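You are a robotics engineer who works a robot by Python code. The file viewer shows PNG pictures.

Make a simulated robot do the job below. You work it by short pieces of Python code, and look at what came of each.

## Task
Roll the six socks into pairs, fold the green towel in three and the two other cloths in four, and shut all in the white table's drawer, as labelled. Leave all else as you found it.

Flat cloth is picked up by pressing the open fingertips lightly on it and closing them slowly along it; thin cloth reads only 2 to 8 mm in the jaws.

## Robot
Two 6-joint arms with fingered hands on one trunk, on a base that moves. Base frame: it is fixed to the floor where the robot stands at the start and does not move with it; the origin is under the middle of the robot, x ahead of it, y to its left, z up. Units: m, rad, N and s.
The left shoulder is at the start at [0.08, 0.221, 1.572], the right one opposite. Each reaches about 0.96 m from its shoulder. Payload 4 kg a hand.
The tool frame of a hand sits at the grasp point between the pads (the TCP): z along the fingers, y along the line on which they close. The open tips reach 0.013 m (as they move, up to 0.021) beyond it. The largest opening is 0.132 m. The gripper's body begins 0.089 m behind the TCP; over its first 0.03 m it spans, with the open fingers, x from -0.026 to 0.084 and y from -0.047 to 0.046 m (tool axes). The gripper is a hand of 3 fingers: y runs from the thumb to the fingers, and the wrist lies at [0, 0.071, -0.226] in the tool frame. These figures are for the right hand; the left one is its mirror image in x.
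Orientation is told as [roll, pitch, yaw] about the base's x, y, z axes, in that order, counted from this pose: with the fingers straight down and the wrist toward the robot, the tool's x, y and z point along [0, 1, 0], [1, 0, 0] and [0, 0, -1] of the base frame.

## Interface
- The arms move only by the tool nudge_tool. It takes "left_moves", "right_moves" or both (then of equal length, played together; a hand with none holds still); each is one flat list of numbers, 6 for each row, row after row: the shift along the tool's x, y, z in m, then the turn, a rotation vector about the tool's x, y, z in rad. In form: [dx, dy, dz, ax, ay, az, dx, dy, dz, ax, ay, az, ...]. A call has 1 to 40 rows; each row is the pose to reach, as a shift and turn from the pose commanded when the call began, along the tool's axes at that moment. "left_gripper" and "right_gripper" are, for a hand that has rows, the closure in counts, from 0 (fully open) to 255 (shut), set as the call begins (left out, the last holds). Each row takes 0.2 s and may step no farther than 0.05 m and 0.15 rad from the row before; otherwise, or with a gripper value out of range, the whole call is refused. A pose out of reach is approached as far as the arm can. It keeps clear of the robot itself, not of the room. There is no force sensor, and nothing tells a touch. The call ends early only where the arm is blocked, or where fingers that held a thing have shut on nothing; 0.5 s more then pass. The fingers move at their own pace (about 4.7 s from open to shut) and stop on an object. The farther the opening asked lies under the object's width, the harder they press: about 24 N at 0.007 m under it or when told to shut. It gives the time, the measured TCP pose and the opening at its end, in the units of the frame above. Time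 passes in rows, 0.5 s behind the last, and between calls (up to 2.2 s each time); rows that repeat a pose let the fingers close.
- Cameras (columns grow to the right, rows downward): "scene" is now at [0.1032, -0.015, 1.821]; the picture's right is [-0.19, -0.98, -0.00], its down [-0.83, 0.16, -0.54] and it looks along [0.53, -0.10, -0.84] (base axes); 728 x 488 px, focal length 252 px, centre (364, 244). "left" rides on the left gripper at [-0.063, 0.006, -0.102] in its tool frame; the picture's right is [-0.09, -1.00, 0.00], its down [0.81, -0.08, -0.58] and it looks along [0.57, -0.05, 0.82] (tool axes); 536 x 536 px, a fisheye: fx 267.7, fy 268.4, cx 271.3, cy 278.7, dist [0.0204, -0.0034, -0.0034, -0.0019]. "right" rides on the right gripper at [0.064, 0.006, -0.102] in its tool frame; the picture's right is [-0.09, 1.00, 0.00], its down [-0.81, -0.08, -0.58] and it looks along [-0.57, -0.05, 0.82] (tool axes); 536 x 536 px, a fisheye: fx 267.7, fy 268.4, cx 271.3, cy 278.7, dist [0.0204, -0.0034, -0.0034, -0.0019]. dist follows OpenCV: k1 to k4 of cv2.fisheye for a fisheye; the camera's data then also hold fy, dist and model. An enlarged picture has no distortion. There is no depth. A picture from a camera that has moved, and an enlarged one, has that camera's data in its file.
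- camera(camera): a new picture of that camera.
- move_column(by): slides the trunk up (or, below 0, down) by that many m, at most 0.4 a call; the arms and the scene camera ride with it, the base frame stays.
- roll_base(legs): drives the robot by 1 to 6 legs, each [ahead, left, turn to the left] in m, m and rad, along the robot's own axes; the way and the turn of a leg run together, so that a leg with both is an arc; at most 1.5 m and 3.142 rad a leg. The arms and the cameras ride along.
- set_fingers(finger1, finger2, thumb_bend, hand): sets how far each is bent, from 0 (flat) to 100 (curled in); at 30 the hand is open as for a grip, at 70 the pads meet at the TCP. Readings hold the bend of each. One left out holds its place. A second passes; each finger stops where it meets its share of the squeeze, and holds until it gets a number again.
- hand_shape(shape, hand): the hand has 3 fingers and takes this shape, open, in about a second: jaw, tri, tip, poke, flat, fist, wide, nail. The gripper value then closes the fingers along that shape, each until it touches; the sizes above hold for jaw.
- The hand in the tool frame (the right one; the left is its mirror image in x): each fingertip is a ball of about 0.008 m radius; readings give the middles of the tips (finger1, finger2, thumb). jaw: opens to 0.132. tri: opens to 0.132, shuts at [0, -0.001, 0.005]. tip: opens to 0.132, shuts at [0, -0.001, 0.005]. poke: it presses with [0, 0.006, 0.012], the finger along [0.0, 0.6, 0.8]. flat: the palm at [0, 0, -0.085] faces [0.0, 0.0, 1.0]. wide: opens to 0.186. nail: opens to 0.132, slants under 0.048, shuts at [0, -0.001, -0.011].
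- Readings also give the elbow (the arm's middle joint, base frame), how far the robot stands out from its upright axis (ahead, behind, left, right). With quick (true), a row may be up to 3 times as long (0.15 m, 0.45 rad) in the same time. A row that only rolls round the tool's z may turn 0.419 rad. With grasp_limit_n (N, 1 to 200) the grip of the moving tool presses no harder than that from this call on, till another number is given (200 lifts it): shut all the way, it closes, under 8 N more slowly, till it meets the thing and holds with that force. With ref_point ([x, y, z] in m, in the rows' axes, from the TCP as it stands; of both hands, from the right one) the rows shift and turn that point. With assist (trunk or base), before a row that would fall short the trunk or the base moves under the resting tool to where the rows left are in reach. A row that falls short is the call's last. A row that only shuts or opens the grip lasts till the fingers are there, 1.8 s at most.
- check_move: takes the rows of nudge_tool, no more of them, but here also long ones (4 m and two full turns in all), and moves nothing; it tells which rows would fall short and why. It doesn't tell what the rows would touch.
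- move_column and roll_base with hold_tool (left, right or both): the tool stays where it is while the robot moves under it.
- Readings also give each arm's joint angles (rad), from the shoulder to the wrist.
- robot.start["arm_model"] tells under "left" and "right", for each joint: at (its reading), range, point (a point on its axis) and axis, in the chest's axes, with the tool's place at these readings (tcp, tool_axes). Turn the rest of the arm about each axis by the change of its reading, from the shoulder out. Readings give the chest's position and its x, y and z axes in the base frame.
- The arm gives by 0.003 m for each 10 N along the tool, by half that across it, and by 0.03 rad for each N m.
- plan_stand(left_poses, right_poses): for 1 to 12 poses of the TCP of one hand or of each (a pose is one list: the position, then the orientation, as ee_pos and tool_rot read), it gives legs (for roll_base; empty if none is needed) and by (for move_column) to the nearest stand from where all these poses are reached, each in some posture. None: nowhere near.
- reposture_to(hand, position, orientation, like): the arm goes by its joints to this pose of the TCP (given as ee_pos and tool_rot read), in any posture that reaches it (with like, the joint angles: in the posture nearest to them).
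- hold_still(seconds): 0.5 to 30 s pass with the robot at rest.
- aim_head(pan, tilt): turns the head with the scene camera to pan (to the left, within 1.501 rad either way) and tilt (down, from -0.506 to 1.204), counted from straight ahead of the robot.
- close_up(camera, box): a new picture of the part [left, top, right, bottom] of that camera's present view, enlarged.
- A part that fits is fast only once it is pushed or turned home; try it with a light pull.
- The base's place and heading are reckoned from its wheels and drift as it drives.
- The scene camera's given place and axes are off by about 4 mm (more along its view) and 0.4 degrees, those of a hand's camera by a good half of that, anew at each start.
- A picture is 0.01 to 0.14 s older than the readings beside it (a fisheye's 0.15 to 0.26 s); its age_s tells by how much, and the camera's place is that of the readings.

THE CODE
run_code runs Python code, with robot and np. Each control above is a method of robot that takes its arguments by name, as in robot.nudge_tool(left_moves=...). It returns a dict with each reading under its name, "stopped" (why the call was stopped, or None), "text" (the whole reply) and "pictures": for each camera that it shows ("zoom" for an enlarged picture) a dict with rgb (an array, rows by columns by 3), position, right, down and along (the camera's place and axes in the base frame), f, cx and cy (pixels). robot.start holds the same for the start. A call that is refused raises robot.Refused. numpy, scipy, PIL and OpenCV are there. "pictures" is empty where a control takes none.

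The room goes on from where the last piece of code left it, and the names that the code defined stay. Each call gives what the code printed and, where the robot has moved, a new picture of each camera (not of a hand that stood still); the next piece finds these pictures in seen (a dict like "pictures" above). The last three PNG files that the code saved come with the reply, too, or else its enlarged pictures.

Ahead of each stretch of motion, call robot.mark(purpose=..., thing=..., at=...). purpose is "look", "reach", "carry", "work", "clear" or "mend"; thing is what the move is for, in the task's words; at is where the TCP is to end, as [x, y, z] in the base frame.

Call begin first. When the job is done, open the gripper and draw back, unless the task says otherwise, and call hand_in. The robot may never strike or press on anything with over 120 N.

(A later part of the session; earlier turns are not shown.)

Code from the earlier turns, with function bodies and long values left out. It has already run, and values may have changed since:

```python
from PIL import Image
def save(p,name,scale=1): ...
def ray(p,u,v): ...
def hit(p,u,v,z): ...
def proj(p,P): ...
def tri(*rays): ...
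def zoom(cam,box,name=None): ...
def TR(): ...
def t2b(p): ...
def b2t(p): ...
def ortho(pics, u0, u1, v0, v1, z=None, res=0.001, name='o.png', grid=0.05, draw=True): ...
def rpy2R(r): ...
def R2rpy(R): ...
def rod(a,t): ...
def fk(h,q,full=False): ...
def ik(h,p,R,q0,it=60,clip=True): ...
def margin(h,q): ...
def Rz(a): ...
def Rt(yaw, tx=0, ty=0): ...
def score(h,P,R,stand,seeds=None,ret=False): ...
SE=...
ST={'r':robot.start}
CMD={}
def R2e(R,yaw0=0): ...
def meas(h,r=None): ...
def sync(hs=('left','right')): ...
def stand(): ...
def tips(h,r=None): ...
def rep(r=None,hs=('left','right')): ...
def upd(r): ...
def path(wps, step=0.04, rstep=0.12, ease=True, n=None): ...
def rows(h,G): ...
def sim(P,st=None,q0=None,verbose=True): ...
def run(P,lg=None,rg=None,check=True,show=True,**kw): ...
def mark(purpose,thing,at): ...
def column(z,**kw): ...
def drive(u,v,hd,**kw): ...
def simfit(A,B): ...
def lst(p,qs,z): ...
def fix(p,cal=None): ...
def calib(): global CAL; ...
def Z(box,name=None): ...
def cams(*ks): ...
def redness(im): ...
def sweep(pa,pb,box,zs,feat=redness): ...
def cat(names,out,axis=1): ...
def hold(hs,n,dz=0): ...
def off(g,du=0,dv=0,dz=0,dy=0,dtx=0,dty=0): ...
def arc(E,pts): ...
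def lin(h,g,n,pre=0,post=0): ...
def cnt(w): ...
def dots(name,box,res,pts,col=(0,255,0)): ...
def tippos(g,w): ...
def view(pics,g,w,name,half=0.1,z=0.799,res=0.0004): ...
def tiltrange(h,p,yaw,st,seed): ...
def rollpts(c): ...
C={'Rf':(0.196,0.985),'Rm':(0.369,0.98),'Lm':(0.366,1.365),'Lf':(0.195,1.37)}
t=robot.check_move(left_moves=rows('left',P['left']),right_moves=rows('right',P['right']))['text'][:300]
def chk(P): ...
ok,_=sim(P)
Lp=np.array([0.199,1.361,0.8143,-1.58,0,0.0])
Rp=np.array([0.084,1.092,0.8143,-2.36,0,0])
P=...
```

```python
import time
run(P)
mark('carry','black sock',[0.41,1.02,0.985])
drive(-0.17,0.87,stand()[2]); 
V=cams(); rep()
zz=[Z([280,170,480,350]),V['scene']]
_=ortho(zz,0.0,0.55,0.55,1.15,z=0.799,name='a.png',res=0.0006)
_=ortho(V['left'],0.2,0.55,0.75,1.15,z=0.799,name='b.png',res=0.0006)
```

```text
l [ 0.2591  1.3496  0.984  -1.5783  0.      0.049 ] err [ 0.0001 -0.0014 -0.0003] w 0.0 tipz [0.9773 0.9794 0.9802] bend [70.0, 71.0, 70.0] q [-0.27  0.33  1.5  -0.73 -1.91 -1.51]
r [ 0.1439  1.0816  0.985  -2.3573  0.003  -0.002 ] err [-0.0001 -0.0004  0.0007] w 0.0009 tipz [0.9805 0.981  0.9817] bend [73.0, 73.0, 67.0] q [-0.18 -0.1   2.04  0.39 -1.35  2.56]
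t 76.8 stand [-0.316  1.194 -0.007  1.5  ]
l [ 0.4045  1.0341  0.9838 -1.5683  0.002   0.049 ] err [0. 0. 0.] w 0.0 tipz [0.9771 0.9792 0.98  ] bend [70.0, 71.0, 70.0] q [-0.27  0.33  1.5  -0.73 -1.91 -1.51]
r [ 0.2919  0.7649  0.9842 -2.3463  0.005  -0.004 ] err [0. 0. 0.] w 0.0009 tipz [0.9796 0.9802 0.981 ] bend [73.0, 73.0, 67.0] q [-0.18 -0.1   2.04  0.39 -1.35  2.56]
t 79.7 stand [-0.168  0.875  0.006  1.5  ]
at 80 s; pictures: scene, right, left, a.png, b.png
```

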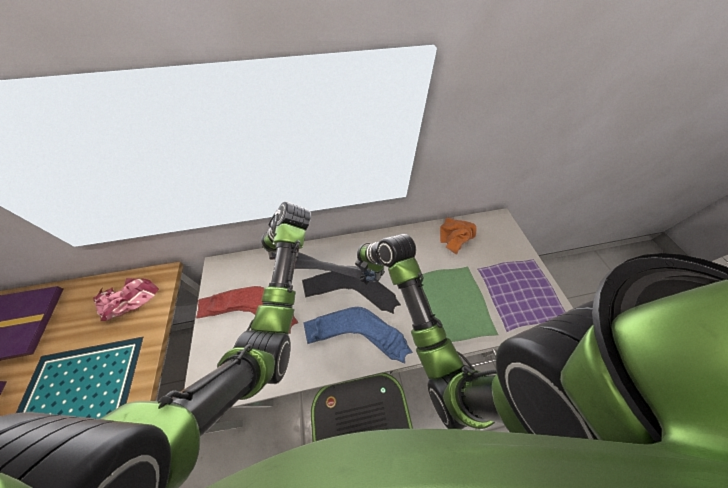

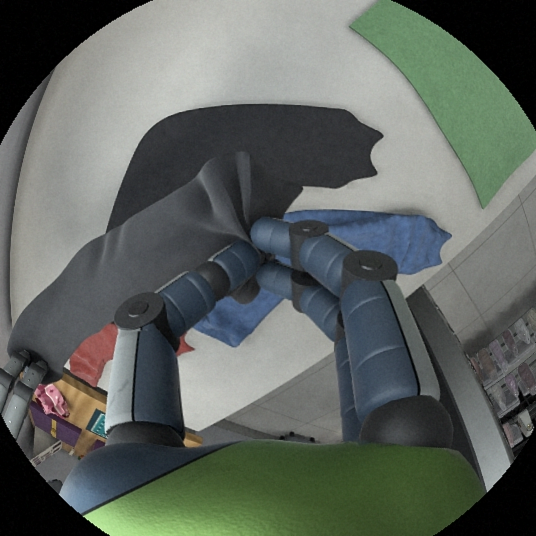

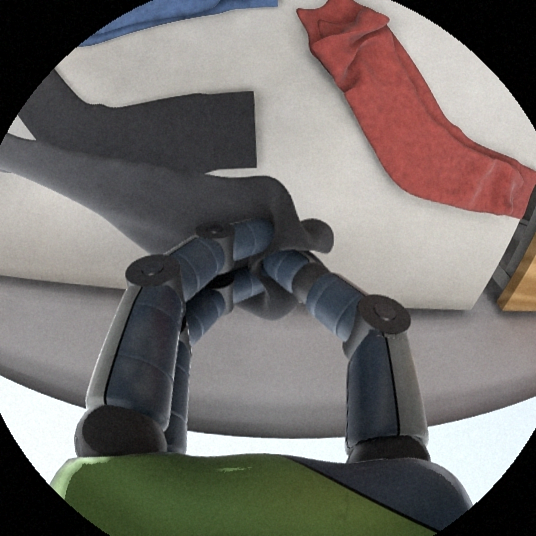

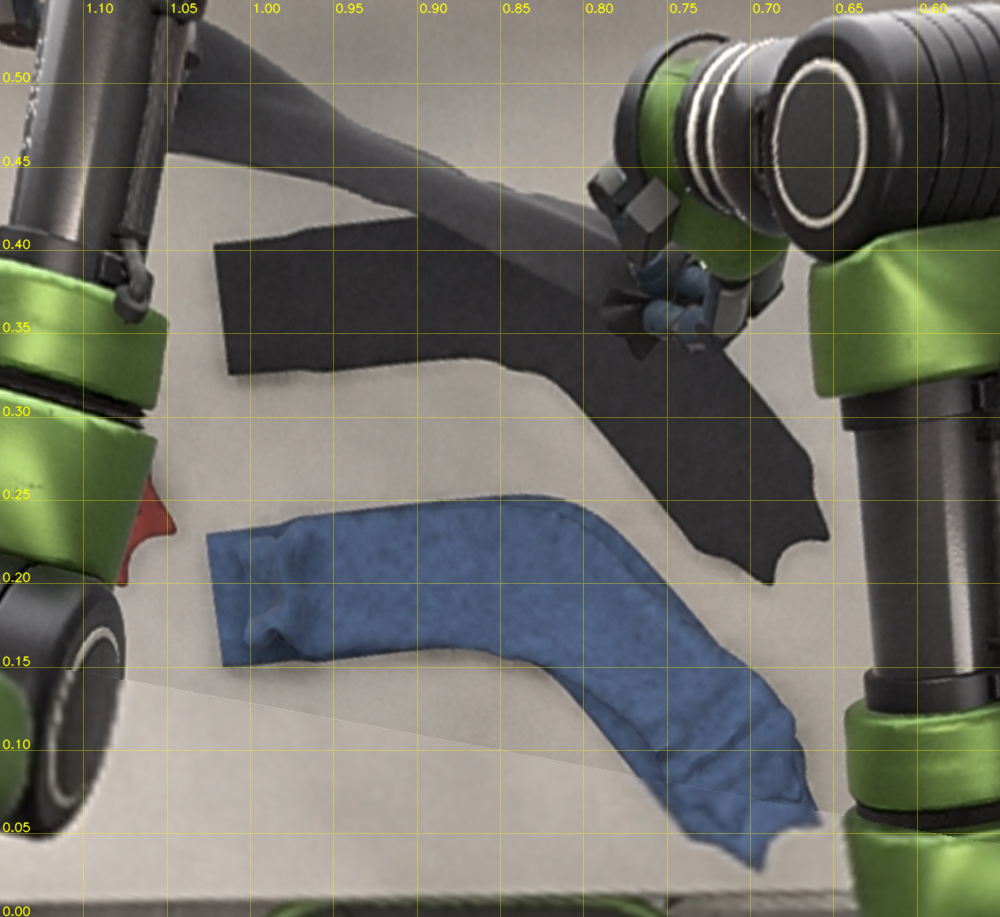

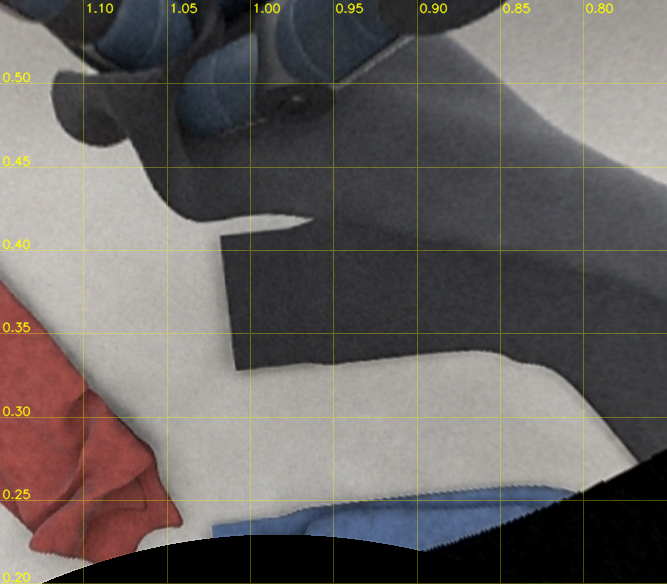

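```python
sync()
Le=np.array([0.370,0.961,0.820,-1.60,0,0.0]);Re=np.array([0.266,0.718,0.820,-2.36,0,0])
pts=[(0.112,0.95),(0.094,0.897),(0.05,0.86),(0.011,0.832),(0,0.820)]
mark('carry','black sock',Le)
P=path({'left':arc(Le,pts),'right':arc(Re,pts)},step=0.018); ok,_=sim(P)
if ok and chk(P):
    run(P)
    mark('clear','black sock',off(Le,0,0.015,0.07))
    run(hold(['left','right'],1),lg=cnt(0.042),rg=cnt(0.042))
    P=path({'left':[off(Le,0,0.012,0.003),off(Le,0,0.016,0.03),off(Le,0,0.02,0.06)],'right':[off(Re,-0.009,-0.008,0.003),off(Re,-0.012,-0.011,0.03),off(Re,-0.016,-0.015,0.06)]},step=0.015)
    run(P)
    V=cams()
    view(V['left'],Le,0.0,'a.png',half=0.13,z=0.804);view(V['right'],Re,0.0,'b.png',half=0.13,z=0.804)
```

```text
sim left rows 20 margin,row,joint (np.float64(0.1), 0, 4) max dq 0.12 lowest elbow/wrist 1.047  [] end [-0.42  0.4   0.92 -0.64 -1.62 -1.11]
 sim right rows 20 margin,row,joint (np.float64(0.47), 0, 5) max dq 0.05 lowest elbow/wrist 1.047  [] end [-0.04 -0.18  1.63  0.55 -0.97  2.2 ]
l [ 0.369   0.9617  0.8203 -1.5993 -0.003   0.004 ] err [-0.001   0.0007  0.0003] w 0.0 tipz [0.8142 0.8153 0.8165] bend [71.0, 71.0, 70.0] q [-0.42  0.38  0.95 -0.64 -1.62 -1.11]
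r [ 0.265   0.7191  0.8205 -2.3643  0.002   0.004 ] err [-0.001   0.0011  0.0005] w 0.0009 tipz [0.816  0.8164 0.8172] bend [73.0, 73.0, 67.0] q [-0.05 -0.19  1.64  0.55 -0.96  2.21]
t 84.9 stand [-0.168  0.875  0.006  1.5  ]
l [ 0.3687  0.9624  0.8203 -1.5993 -0.003   0.002 ] err [-0.0013  0.0014  0.0003] w 0.0428 tipz [0.8154 0.8149 0.8158] bend [57.0, 57.0, 57.0] q [-0.42  0.38  0.95 -0.64 -1.62 -1.11]
r [ 0.2644  0.7193  0.82   -2.3623  0.002   0.004 ] err [-0.0016  0.0013 -0.    ] w 0.0435 tipz [0.8145 0.814  0.8159] bend [57.0, 57.0, 57.0] q [-0.05 -0.19  1.64  0.55 -0.96  2.21]
t 85.9 stand [-0.168  0.875  0.006  1.5  ]
l [ 0.3689  0.9823  0.8798 -1.5993 -0.003   0.002 ] err [-0.0011  0.0013 -0.0002] w 0.0428 tipz [0.8749 0.8744 0.8753] bend [57.0, 57.0, 57.0] q [-0.39  0.3   1.24 -0.66 -1.77 -1.27]
r [ 0.2484  0.7046  0.88   -2.3623  0.002   0.004 ] err [-0.0016  0.0016  0.    ] w 0.0428 tipz [0.8745 0.874  0.8753] bend [57.0, 57.0, 57.0] q [-0.   -0.26  1.88  0.52 -1.13  2.26]
t 87.8 stand [-0.168  0.875  0.006  1.5  ]
at 88 s; pictures: scene, right, left, a.png, b.png
```

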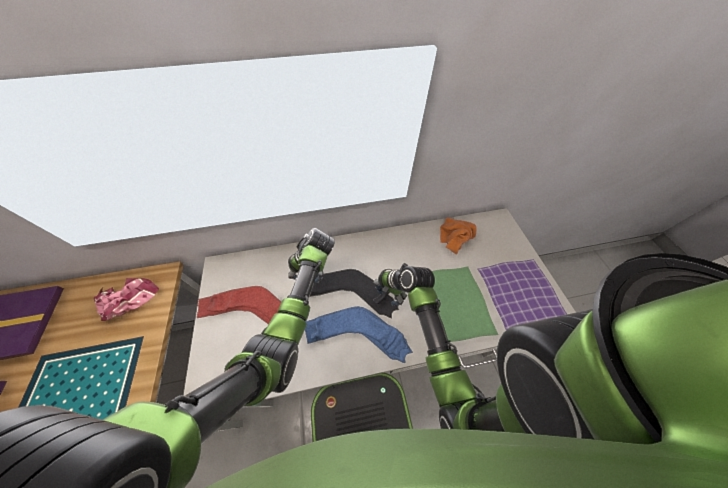

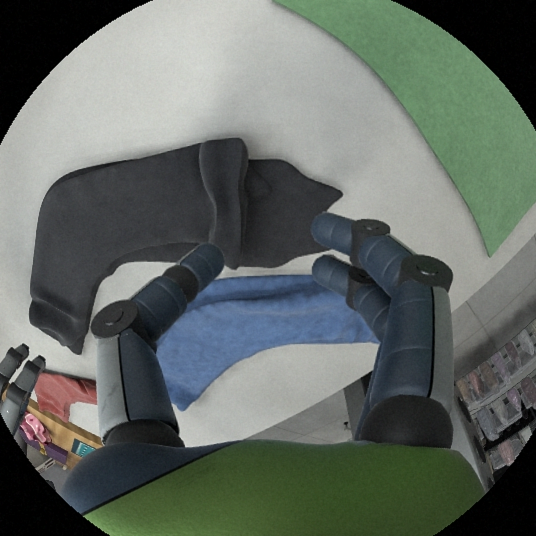

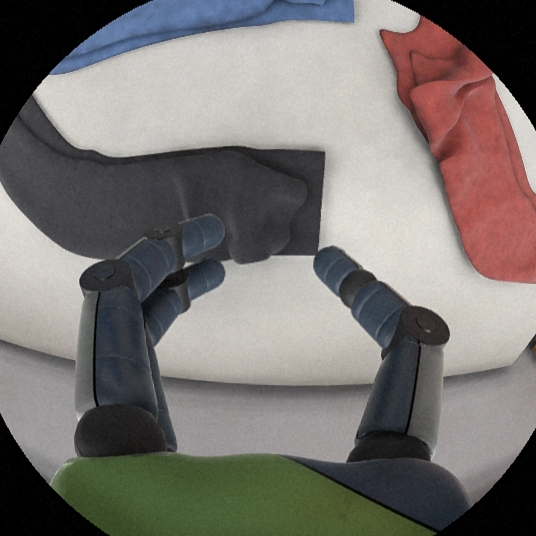

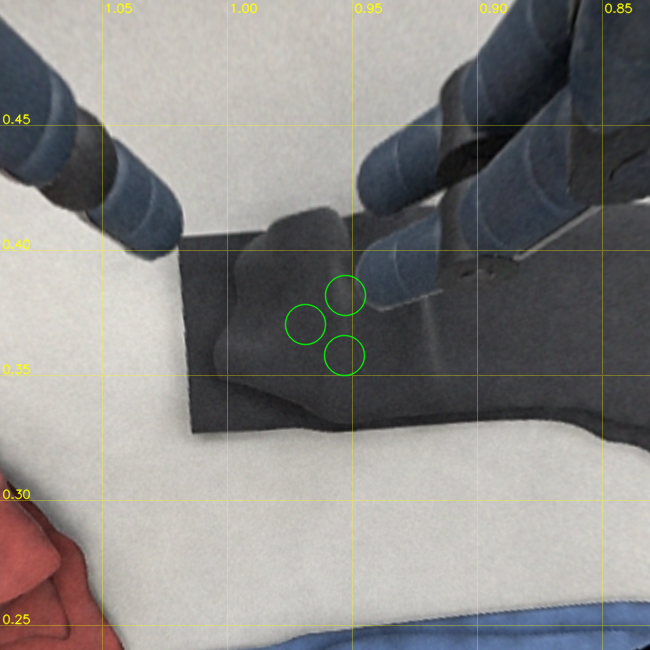

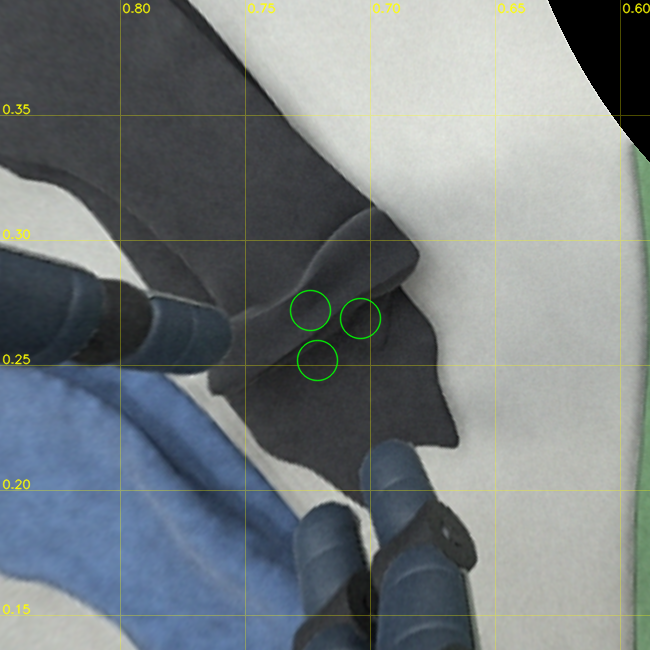

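```python
def bright(p,name,g=0.55):
    im=(255*(p['rgb']/255.)**g).astype(np.uint8); Image.fromarray(im).save(name)
zr=zoom('right',[180,120,360,300]); bright(zr,'a.png')
zs=Z([350,265,420,325]); bright(zs,'b.png')
zl=zoom('left',[160,130,340,290]); bright(zl,'c.png')
```

```text
at 88 s; pictures: a.png, b.png, c.png
```

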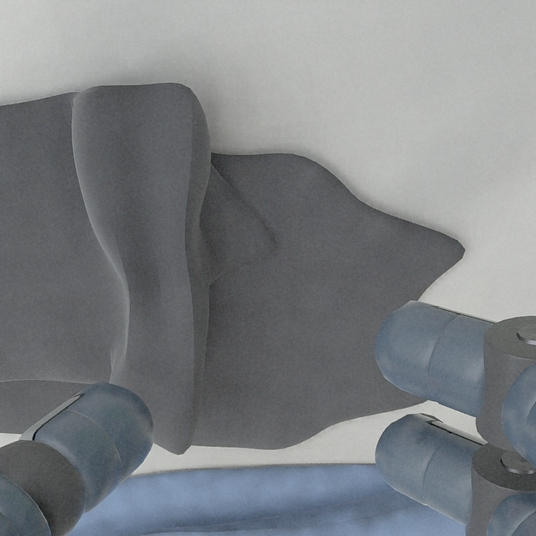

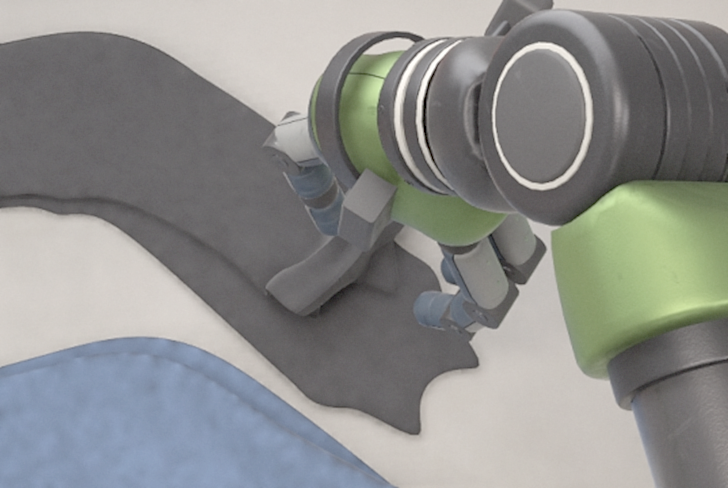

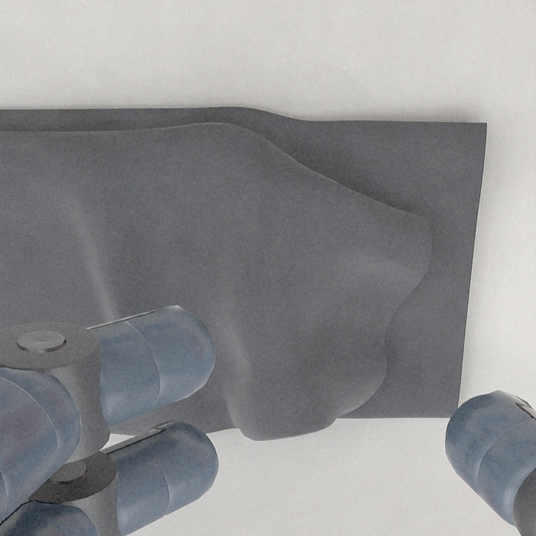

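```python
d=np.array([0.77,0.64]); nrm=np.array([0.64,-0.77])  # nrm: far/right side (tool +x)
o=np.array([0.224,0.681])
def sl(p): p=np.array(p)[...,:2]-o; return np.array([p@d,p@nrm]).round(4)
for nme,q,z in[('toe pt',(276,250),0.805),('base far',(212,170),0.805),('base near',(215,285),0.805),('lower tip',(464,252),0.801),('ridge front foot far',(76,100),0.805),('ridge front mid',(125,290),0.805),('front near',(112,380),0.805),('lower shoulder far',(305,155),0.801),('lower shoulder near',(290,448),0.801)]: print(nme,sl(b2t(hit(zr,*q,z))))
X,e=tri(ray(zr,184,453),ray(zs,305,316)); print(b2t(X),e,sl(b2t(X)))
for q in[(417,434),(478,365),(425,385)]: print(sl(b2t(hit(zs,*q,0.801))))
s=stand()
for st in[s,(s[0],s[1],s[2],1.45),(-0.22,1.0,0,1.45)]:
    print(st,[tiltrange('right',p,y,st,SE['out']) for p,y in rollpts(C['Rm'])])
```

```text
toe pt [0.0334 0.0085]
base far [0.0488 0.0277]
base near [ 0.0497 -0.0007]
lower tip [-0.0164  0.0064]
ridge front foot far [0.0792 0.0429]
ridge front mid [ 0.0738 -0.0019]
front near [ 0.0811 -0.0285]
lower shoulder far [0.0262 0.0302]
lower shoulder near [ 0.0292 -0.0548]
[0.2408 0.7457 0.827 ] [0.004289066247315884, 0.004289066247315763] [ 0.0544 -0.0391]
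[-0.0196 -0.0425]
[-0.0225  0.002 ]
[-0.009  -0.0216]
[-0.168   0.875   0.0057  1.4997] [(1.3, -1.1), (1.2, -0.7), (0.8, -0.7), (0.6, -0.4)]
(np.float64(-0.16798227897380294), np.float64(0.8750078082280816), np.float64(0.005748385661491939), 1.45) [(1.5, -1.2), (1.4, -0.9), (1.0, -0.8), (0.8, -0.6)]
(-0.22, 1.0, 0, 1.45) [(1.3, -1.1), (1.2, -0.8), (0.7, -0.9), (0.6, -0.7)]
at 88 s; pictures: none, as the robot has not moved
```

```python
o=o-0.012*nrm; YAW=np.arctan2(-d[1],-d[0])
def rp(s,z,tx=0,lat=0,yaw=None): return np.r_[o+s*d+lat*nrm,z,YAW if yaw is None else yaw,tx,0]
mark('work','black socks',rp(0.066,0.816))
PARK=np.array([0.27,1.33,0.93,-1.6,0,0])
P=path({'left':[[0.34,1.12,0.90,-1.65,0,0.05],PARK],'right':[rp(0.064,0.86,0,0.008),rp(0.067,0.84,0,0.008)]},step=0.045)
ok,_=sim(P)
if ok and chk(P):
    run(P,rg=cnt(0.034))
    run(path({'right':[rp(0.067,0.816,0,0.008)]},step=0.012))
    bright(zoom('right',[170,130,380,340]),'a.png')
```

```text
sim left rows 10 margin,row,joint (np.float64(0.26), 0, 4) max dq 0.12 lowest elbow/wrist 1.110  [] end [ 0.42  0.03  1.73 -0.62 -1.44 -2.05]
 sim right rows 10 margin,row,joint (np.float64(0.61), 3, 5) max dq 0.06 lowest elbow/wrist 1.066  [] end [-0.08 -0.18  1.69  0.47 -0.96  2.37]
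l [ 0.2682  1.332   0.9291 -1.6013  0.002   0.002 ] err [-0.0018  0.002  -0.0009] w 0.0428 tipz [0.924  0.9236 0.9248] bend [57.0, 57.0, 57.0] q [ 0.43  0.02  1.74 -0.62 -1.44 -2.05]
r [ 0.2712  0.729   0.8403 -2.4483  0.      0.005 ] err [-0.0018  0.002   0.0003] w 0.0325 tipz [0.8355 0.8354 0.8362] bend [60.0, 60.0, 60.0] q [-0.09 -0.19  1.7   0.46 -0.95  2.38]
t 90.9 stand [-0.168  0.875  0.006  1.5  ]
r [ 0.2719  0.7286  0.8176 -2.4483  0.002   0.005 ] err [-0.0012  0.0017  0.0016] w 0.0325 tipz [0.8127 0.8127 0.8137] bend [60.0, 60.0, 60.0] q [-0.09 -0.18  1.62  0.48 -0.89  2.34]
t 92.0 stand [-0.168  0.875  0.006  1.5  ]
at 92 s; pictures: scene, right, left, a.png
```

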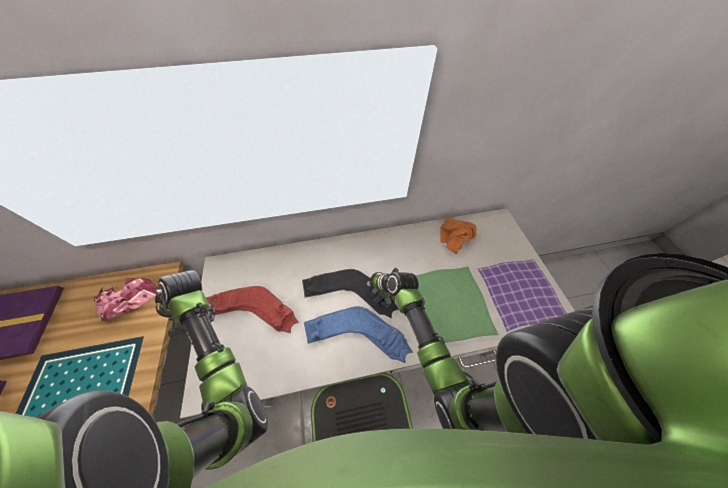

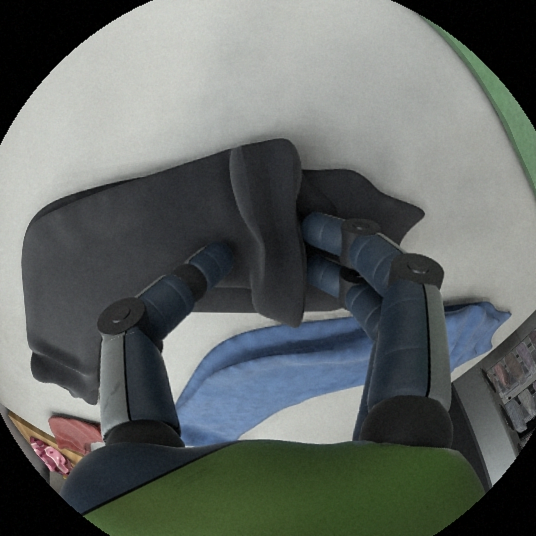

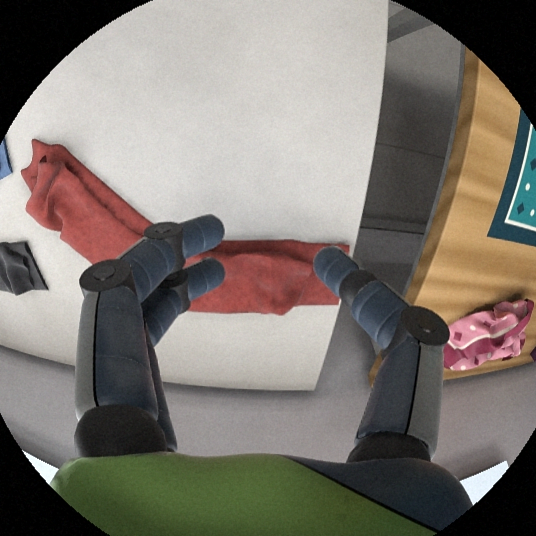

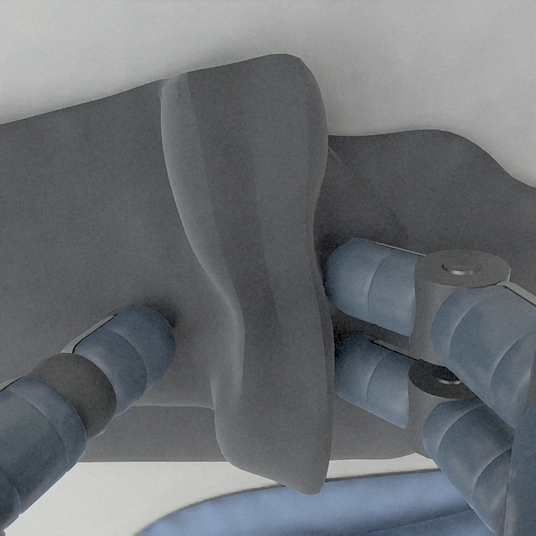

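```python
run({'right':lin('right',rp(0.046,0.8165,0,0.008),8)},rg=cnt(0.075))
bright(zoom('right',[150,130,430,360]),'a.png')
```

```text
r [ 0.2562  0.7159  0.8171 -2.4483  0.002   0.005 ] err [-0.0007  0.0024  0.0006] w 0.0382 tipz [0.8114 0.8123 0.8135] bend [57.0, 62.0, 58.0] q [-0.05 -0.22  1.66  0.5  -0.91  2.3 ]
t 94.2 stand [-0.168  0.875  0.006  1.5  ]
at 94 s; pictures: scene, right, a.png
```

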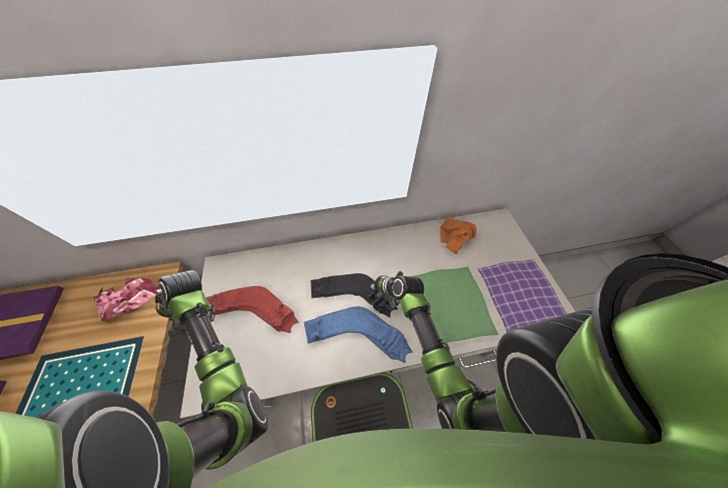

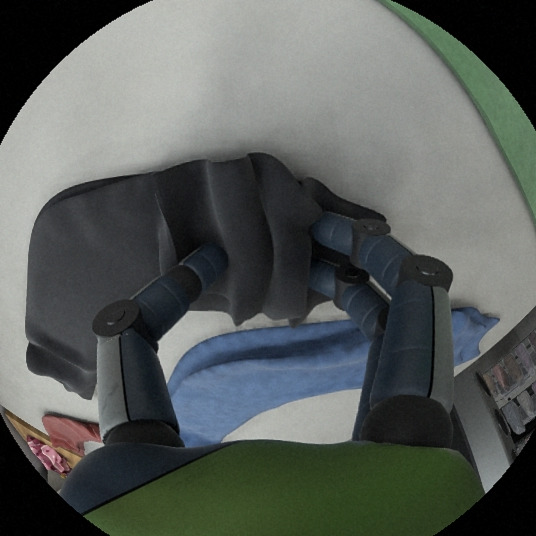

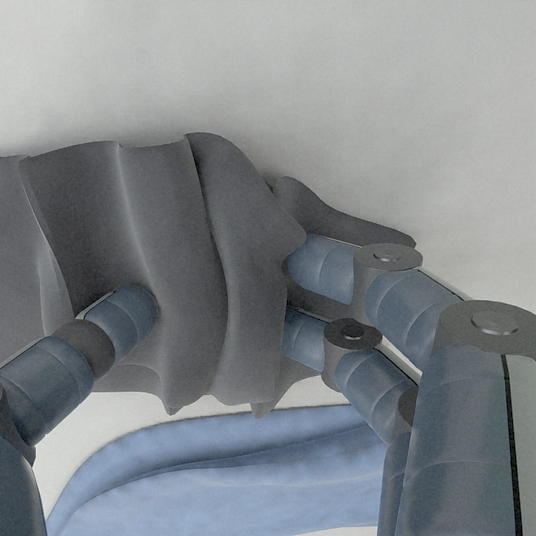

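```python
r=robot.camera(camera='right'); print(r['text']); print(ST['r']['text'])
bright(zoom('right',[150,130,430,360]),'a.png'); bright(Z([330,255,420,335]),'b.png')
```

```text
taken
t: 94.2
left_ee_pos: [1.1966, 0.502, 0.9295]
left_tool_rot: [0.002, 0.002, -1.857]
left_grip_width: 0.0428
left_shape: jaw
left_bend: [57.0, 57.0, 57.0]
left_fingertips: [[-0.0119, 0.0291, 0.005], [0.0123, 0.029, 0.0055], [0.0002, -0.03, 0.0044]]
left_joint angles: [0.431, 0.024, 0.0, 1.744, -0.62, -1.436, -2.053]
left_elbow: [0.837, 0.374, 1.126]
right_ee_pos: [1.0291, -0.0904, 0.8171]
right_tool_rot: [0.005, 0.002, -2.704]
right_grip_width: 0.0382
right_shape: jaw
right_bend: [57.0, 62.0, 58.0]
right_fingertips: [[0.0128, 0.0292, 0.0057], [-0.0113, 0.0211, 0.0047], [-0.0001, -0.028, 0.0037]]
right_joint angles: [-0.054, -0.22, 0.0, 1.66, 0.504, -0.906, 2.295]
right_elbow: [0.635, -0.053, 1.126]
right joints allow a turn about the tool's z of: [0.349, -1.92]
trunk travel left (down, up): [-0.752, 0.088]
robot x, y, heading: [0.659, 0.1708, -0.25]
stands out: [0.49, 0.29, 0.52, 0.3]
chest position: [0.6596, 0.1721, 1.4997]
chest axes: [[0.9677, -0.252, -0.0014], [0.252, 0.9677, -0.0005], [0.0015, 0.0001, 1.0]]
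head pan, tilt: [-0.188, 0.995]
at 94 s; pictures: a.png, b.png
```

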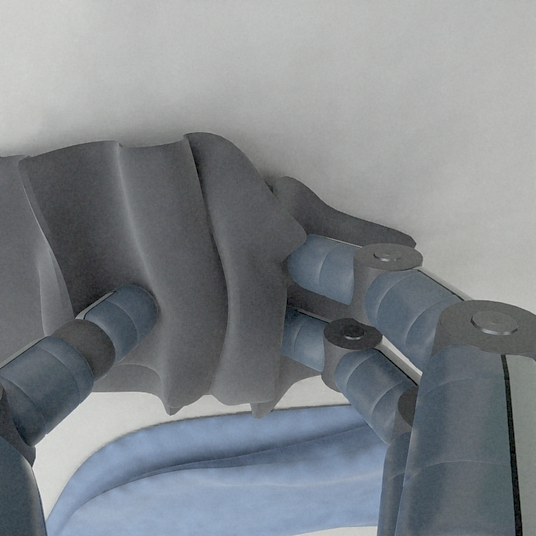

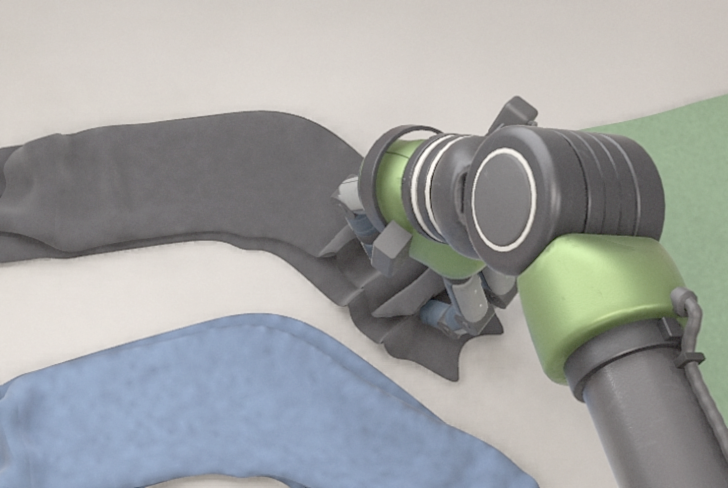

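```python
mark('mend','black socks',rp(0.03,0.86))
run(path({'right':[rp(0.042,0.83,0,0.008),rp(0.025,0.865,0,0.004)]},step=0.012),rg=cnt(0.045))
V=cams()
bright(zoom('right',[150,110,400,330]),'a.png'); bright(Z([330,255,420,335]),'b.png')
```

```text
r [ 0.2362  0.7051  0.8648 -2.4483  0.      0.005 ] err [-0.0019  0.002  -0.0002] w 0.0454 tipz [0.86   0.8595 0.8606] bend [57.0, 57.0, 56.0] q [-0.02 -0.3   1.86  0.48 -1.04  2.33]
t 95.9 stand [-0.168  0.875  0.006  1.5  ]
at 96 s; pictures: scene, right, a.png, b.png
```

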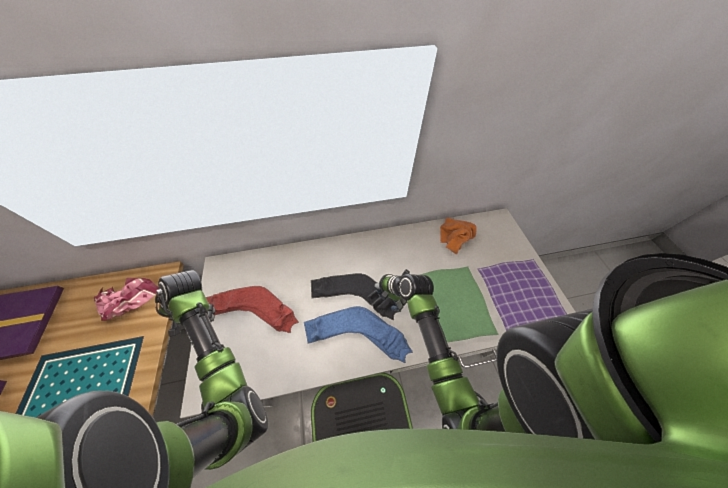

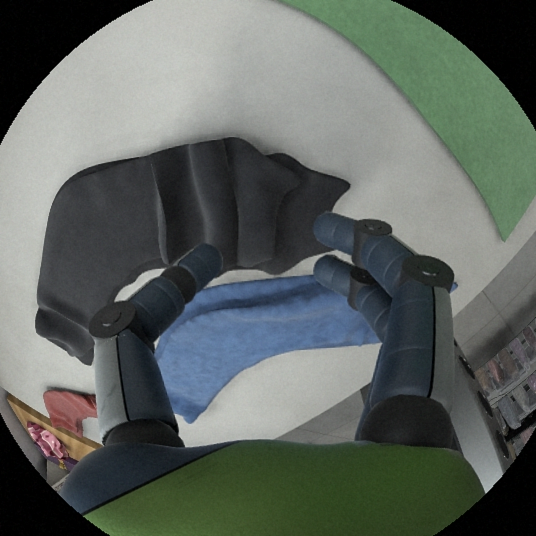

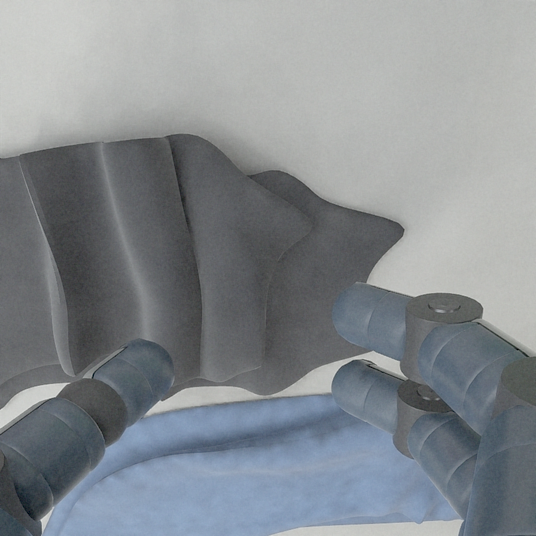

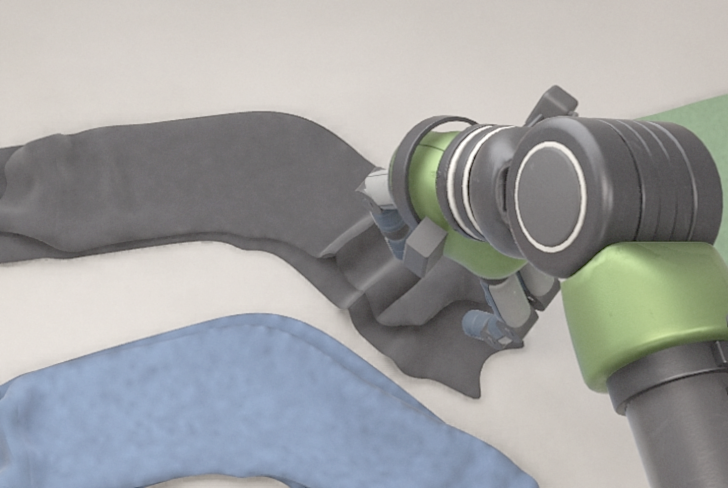

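```python
sync()
za_=zoom('right',[150,110,400,330])
for nme,q,z in[('lower tip',(403,230),0.801),('top tip',(313,226),0.815),('top notch',(270,280),0.812),('hump1',(205,300),0.815),('hump2',(140,290),0.82),('hump3',(55,280),0.812),('sh near',(268,395),0.801),('sh far',(280,170),0.803)]: print(nme,sl(b2t(hit(za_,*q,z))))
def viewb(pics,g,w,name,**k):
    view(pics,g,w,name,**k); im=np.array(Image.open(name)); Image.fromarray((255*(im/255.)**0.6).astype(np.uint8)).save(name)
viewb(V['right'],rp(0.015,0.815),0.045,'a.png',z=0.803)
```

```text
lower tip [-0.027   0.0173]
top tip [0.0056 0.0252]
top notch [0.0207 0.0077]
hump1 [0.0439 0.0037]
hump2 [0.0642 0.0112]
hump3 [0.0953 0.0146]
sh near [ 0.0257 -0.0478]
sh far [0.0147 0.0405]
at 96 s; pictures: a.png
```

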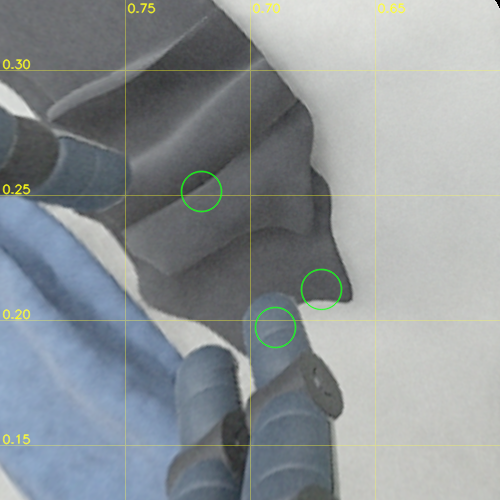

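```python
mark('reach','black socks',rp(0.02,0.816))
run(path({'right':[rp(0.02,0.83,0,0.003),rp(0.02,0.8155,0,0.003)]},step=0.012),rg=cnt(0.038))
run(hold(['right'],1),rg=255)
bright(zoom('right',[150,130,400,350]),'a.png')
mark('work','black socks',rp(-0.04,0.84))
run(path({'right':[rp(0.0,0.83,0,0.003),rp(-0.04,0.84,0,0.0)]},step=0.012))
bright(zoom('right',[50,100,400,400]),'b.png'); bright(Z([330,255,430,345]),'c.png')
```

```text
r [ 0.2348  0.7008  0.8183 -2.4493  0.005  -0.002 ] err [0.0011 0.0001 0.0028] w 0.0369 tipz [0.8119 0.8136 0.8141] bend [59.0, 59.0, 59.0] q [ 0.   -0.28  1.71  0.55 -0.93  2.23]
t 97.9 stand [-0.168  0.875  0.006  1.5  ]
r [ 0.2353  0.7014  0.8182 -2.4493  0.003   0.002 ] err [0.0016 0.0006 0.0027] w 0.0 tipz [0.8128 0.8128 0.8141] bend [72.0, 72.0, 68.0] q [ 0.   -0.27  1.71  0.54 -0.93  2.23]
t 100.4 stand [-0.168  0.875  0.006  1.5  ]
r [ 0.1864  0.6646  0.8403 -2.4473 -0.002   0.    ] err [ 0.0008 -0.      0.0003] w 0.0 tipz [0.8349 0.8349 0.8374] bend [72.0, 72.0, 68.0] q [ 0.16 -0.4   1.87  0.59 -1.05  2.09]
t 102.2 stand [-0.168  0.875  0.006  1.5  ]
at 102 s; pictures: scene, right, a.png, b.png, c.png
```

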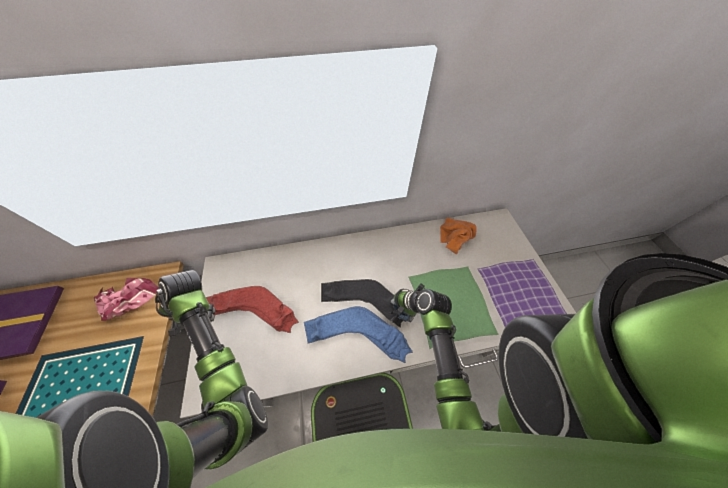

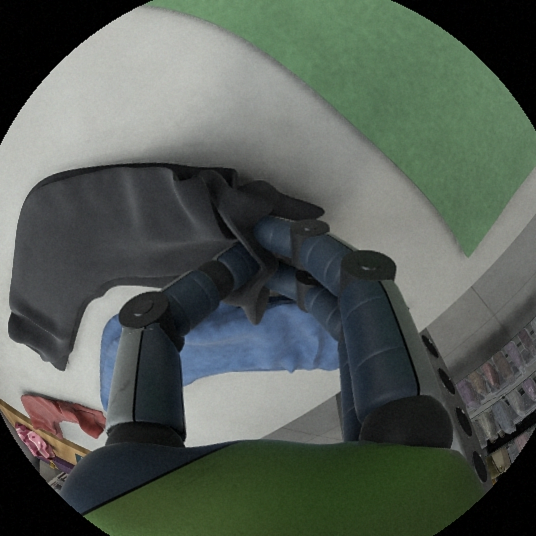

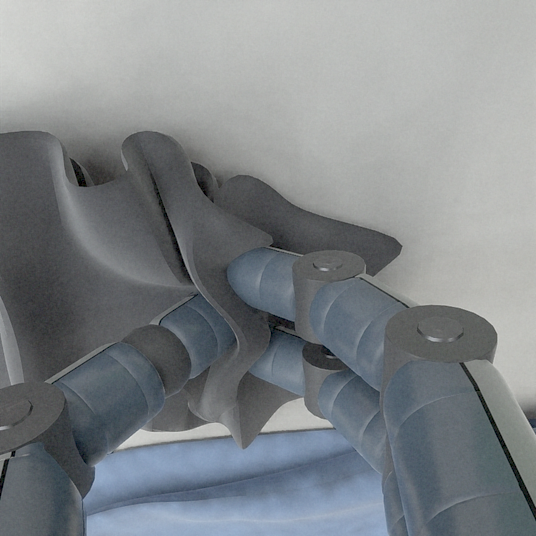

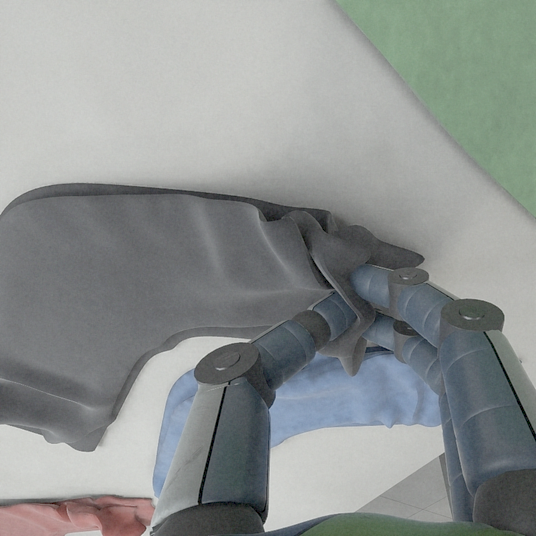

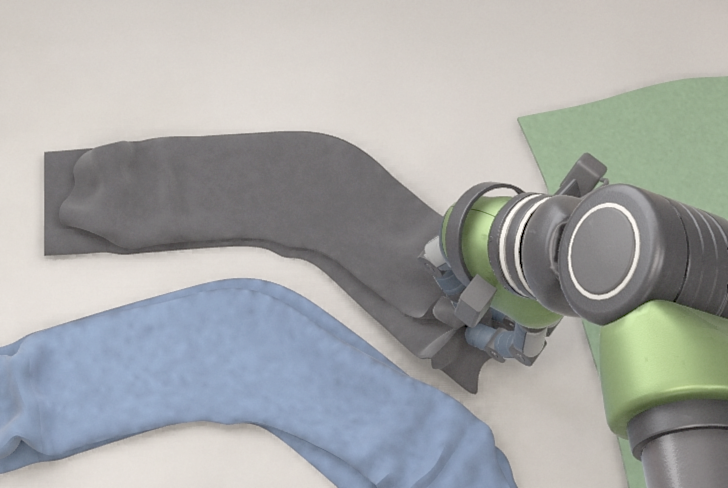

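```python
mark('work','black socks',rp(0.03,0.832))
run(path({'right':[rp(-0.03,0.862,0,0.003),rp(0.0,0.862,-0.1,0.006),rp(0.028,0.845,-0.1,0.006),rp(0.032,0.833,-0.05,0.006)]},step=0.012))
bright(zoom('right',[130,110,420,380]),'b.png'); bright(Z([350,265,430,345]),'c.png')
```

```text
r [ 0.2446  0.706   0.8335 -2.4473 -0.049  -0.007 ] err [-0.0002 -0.0001  0.0005] w 0.0 tipz [0.8281 0.8283 0.8301] bend [72.0, 72.0, 68.0] q [-0.04 -0.23  1.73  0.46 -1.    2.34]
t 104.9 stand [-0.168  0.875  0.006  1.5  ]
at 105 s; pictures: scene, right, b.png, c.png
```

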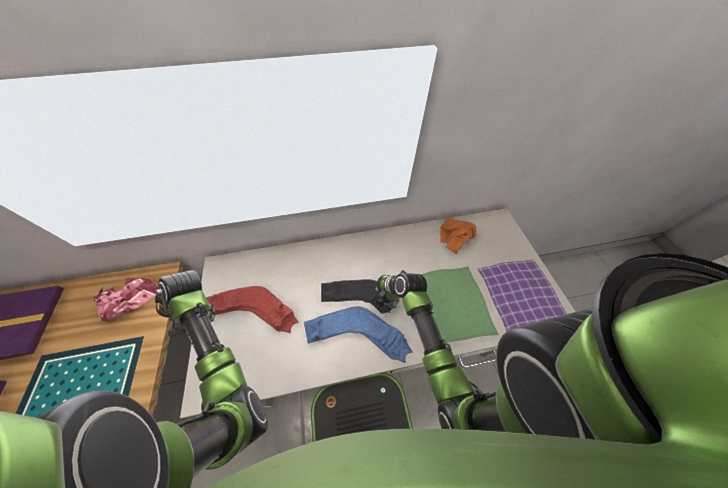

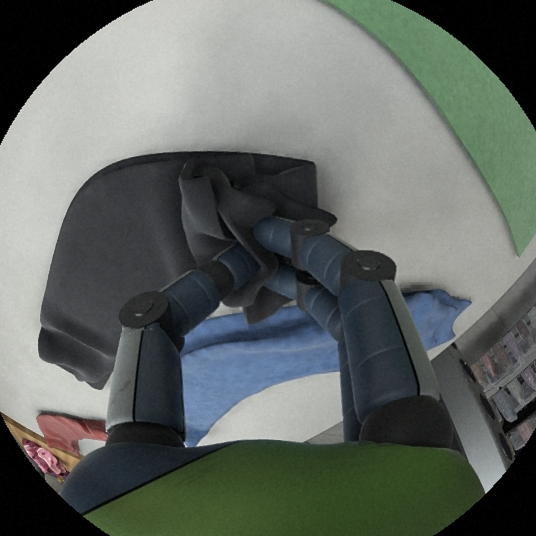

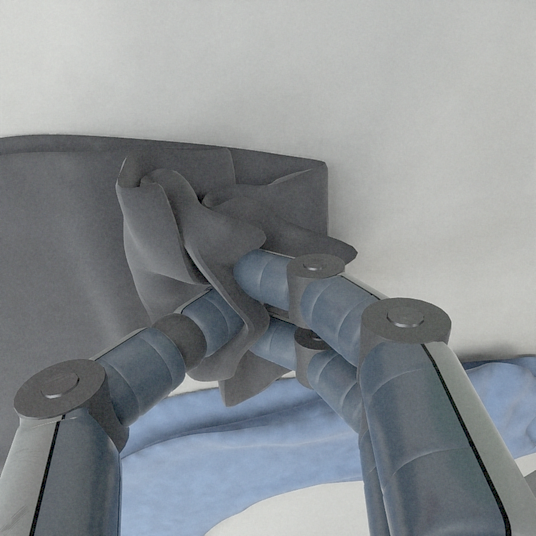

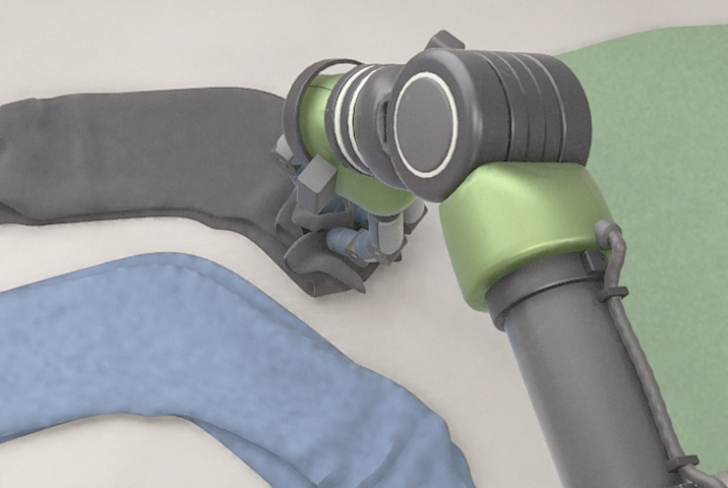

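```python
run(hold(['right'],1),rg=cnt(0.07))
bright(zoom('right',[130,110,420,380]),'a.png')
run(path({'right':[rp(0.032,0.875,0,0.006)]},step=0.012))
bright(zoom('right',[130,80,420,350]),'b.png'); bright(Z([350,265,430,345]),'c.png')
```

```text
r [ 0.2446  0.706   0.8335 -2.4473 -0.049  -0.007 ] err [-0.0002 -0.0001  0.0005] w 0.0692 tipz [0.8309 0.8312 0.8276] bend [49.0, 49.0, 49.0] q [-0.04 -0.23  1.73  0.46 -1.    2.34]
t 106.2 stand [-0.168  0.875  0.006  1.5  ]
r [ 0.2455  0.7062  0.8752 -2.4493 -0.002  -0.003 ] err [0.0007 0.0001 0.0002] w 0.0692 tipz [0.8706 0.8708 0.8713] bend [49.0, 49.0, 49.0] q [-0.02 -0.27  1.87  0.48 -1.08  2.35]
t 107.6 stand [-0.168  0.875  0.006  1.5  ]
at 108 s; pictures: scene, right, a.png, b.png, c.png
```

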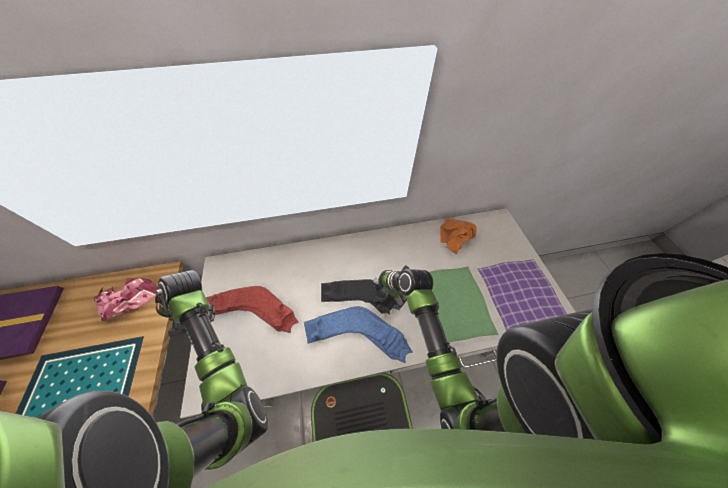

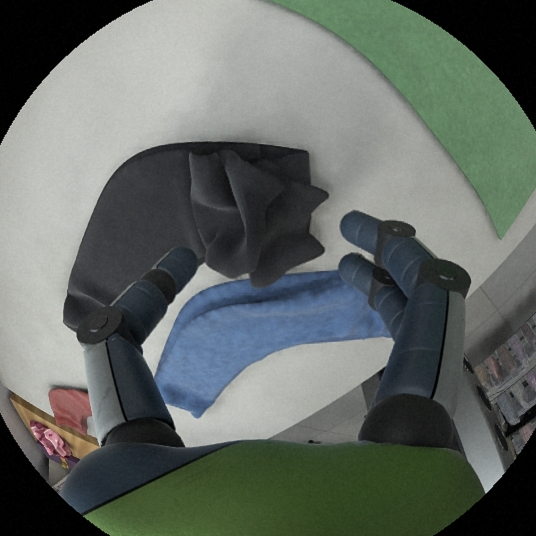

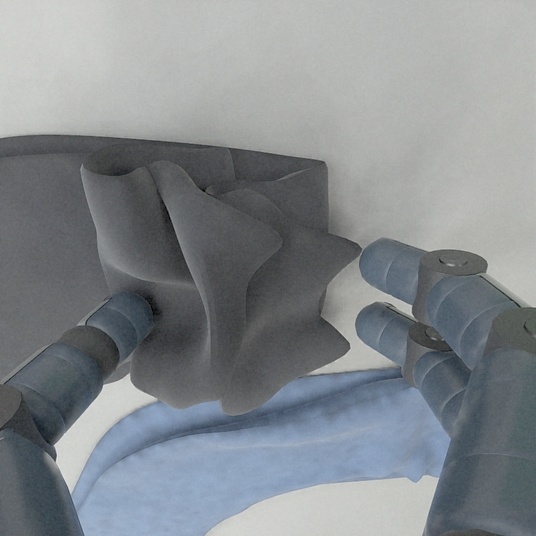

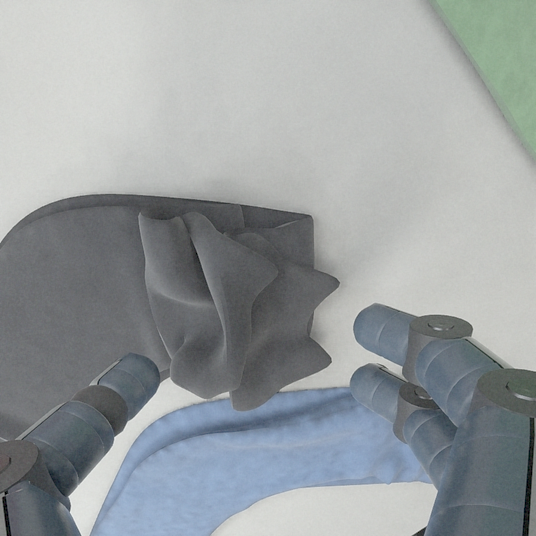

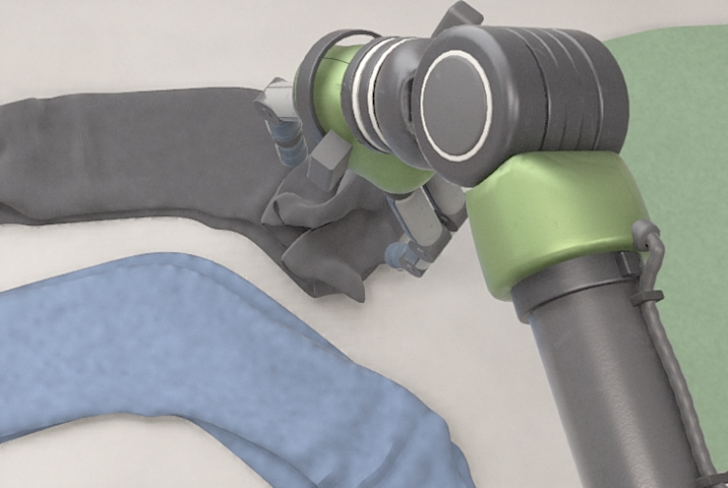

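```python
zb_=zoom('right',[130,80,420,350]); zc_=Z([350,265,430,345]); zl=zoom('left',[0,200,120,340]); bright(zl,'a.png')
X,e=tri(ray(zb_,332,361),ray(zc_,364,302)); print('near tip',b2t(X),e,sl(b2t(X)))
X,e=tri(ray(zb_,240,411),ray(zc_,287,265)); print('near shoulder',b2t(X),e,sl(b2t(X)))
for nme,q,z in[('far tip',(340,282),0.82),('top tip',(279,268),0.83),('rear fold far',(313,215),0.806),('rear fold mid',(312,330),0.81),('front',(150,300),0.82),('apex',(230,330),0.83),('edge far',(200,197),0.801)]: print(nme,sl(b2t(hit(zb_,*q,z))))
print(sl(CMD['right'][:2]))
```

```text
near tip [0.1955 0.707  0.8094] [0.002129222712731848, 0.0021292227127318107] [-0.0053 -0.0262]
near shoulder [0.2232 0.751  0.8265] [0.003594328086056024, 0.0035943280860557822] [ 0.0442 -0.0424]
far tip [-0.0038  0.0187]
top tip [0.0228 0.0299]
rear fold far [0.0061 0.0443]
rear fold mid [ 0.0074 -0.0076]
front [0.0815 0.0186]
apex [0.0462 0.0052]
edge far [0.0542 0.0551]
[0.0321 0.006 ]
at 108 s; pictures: a.png
```

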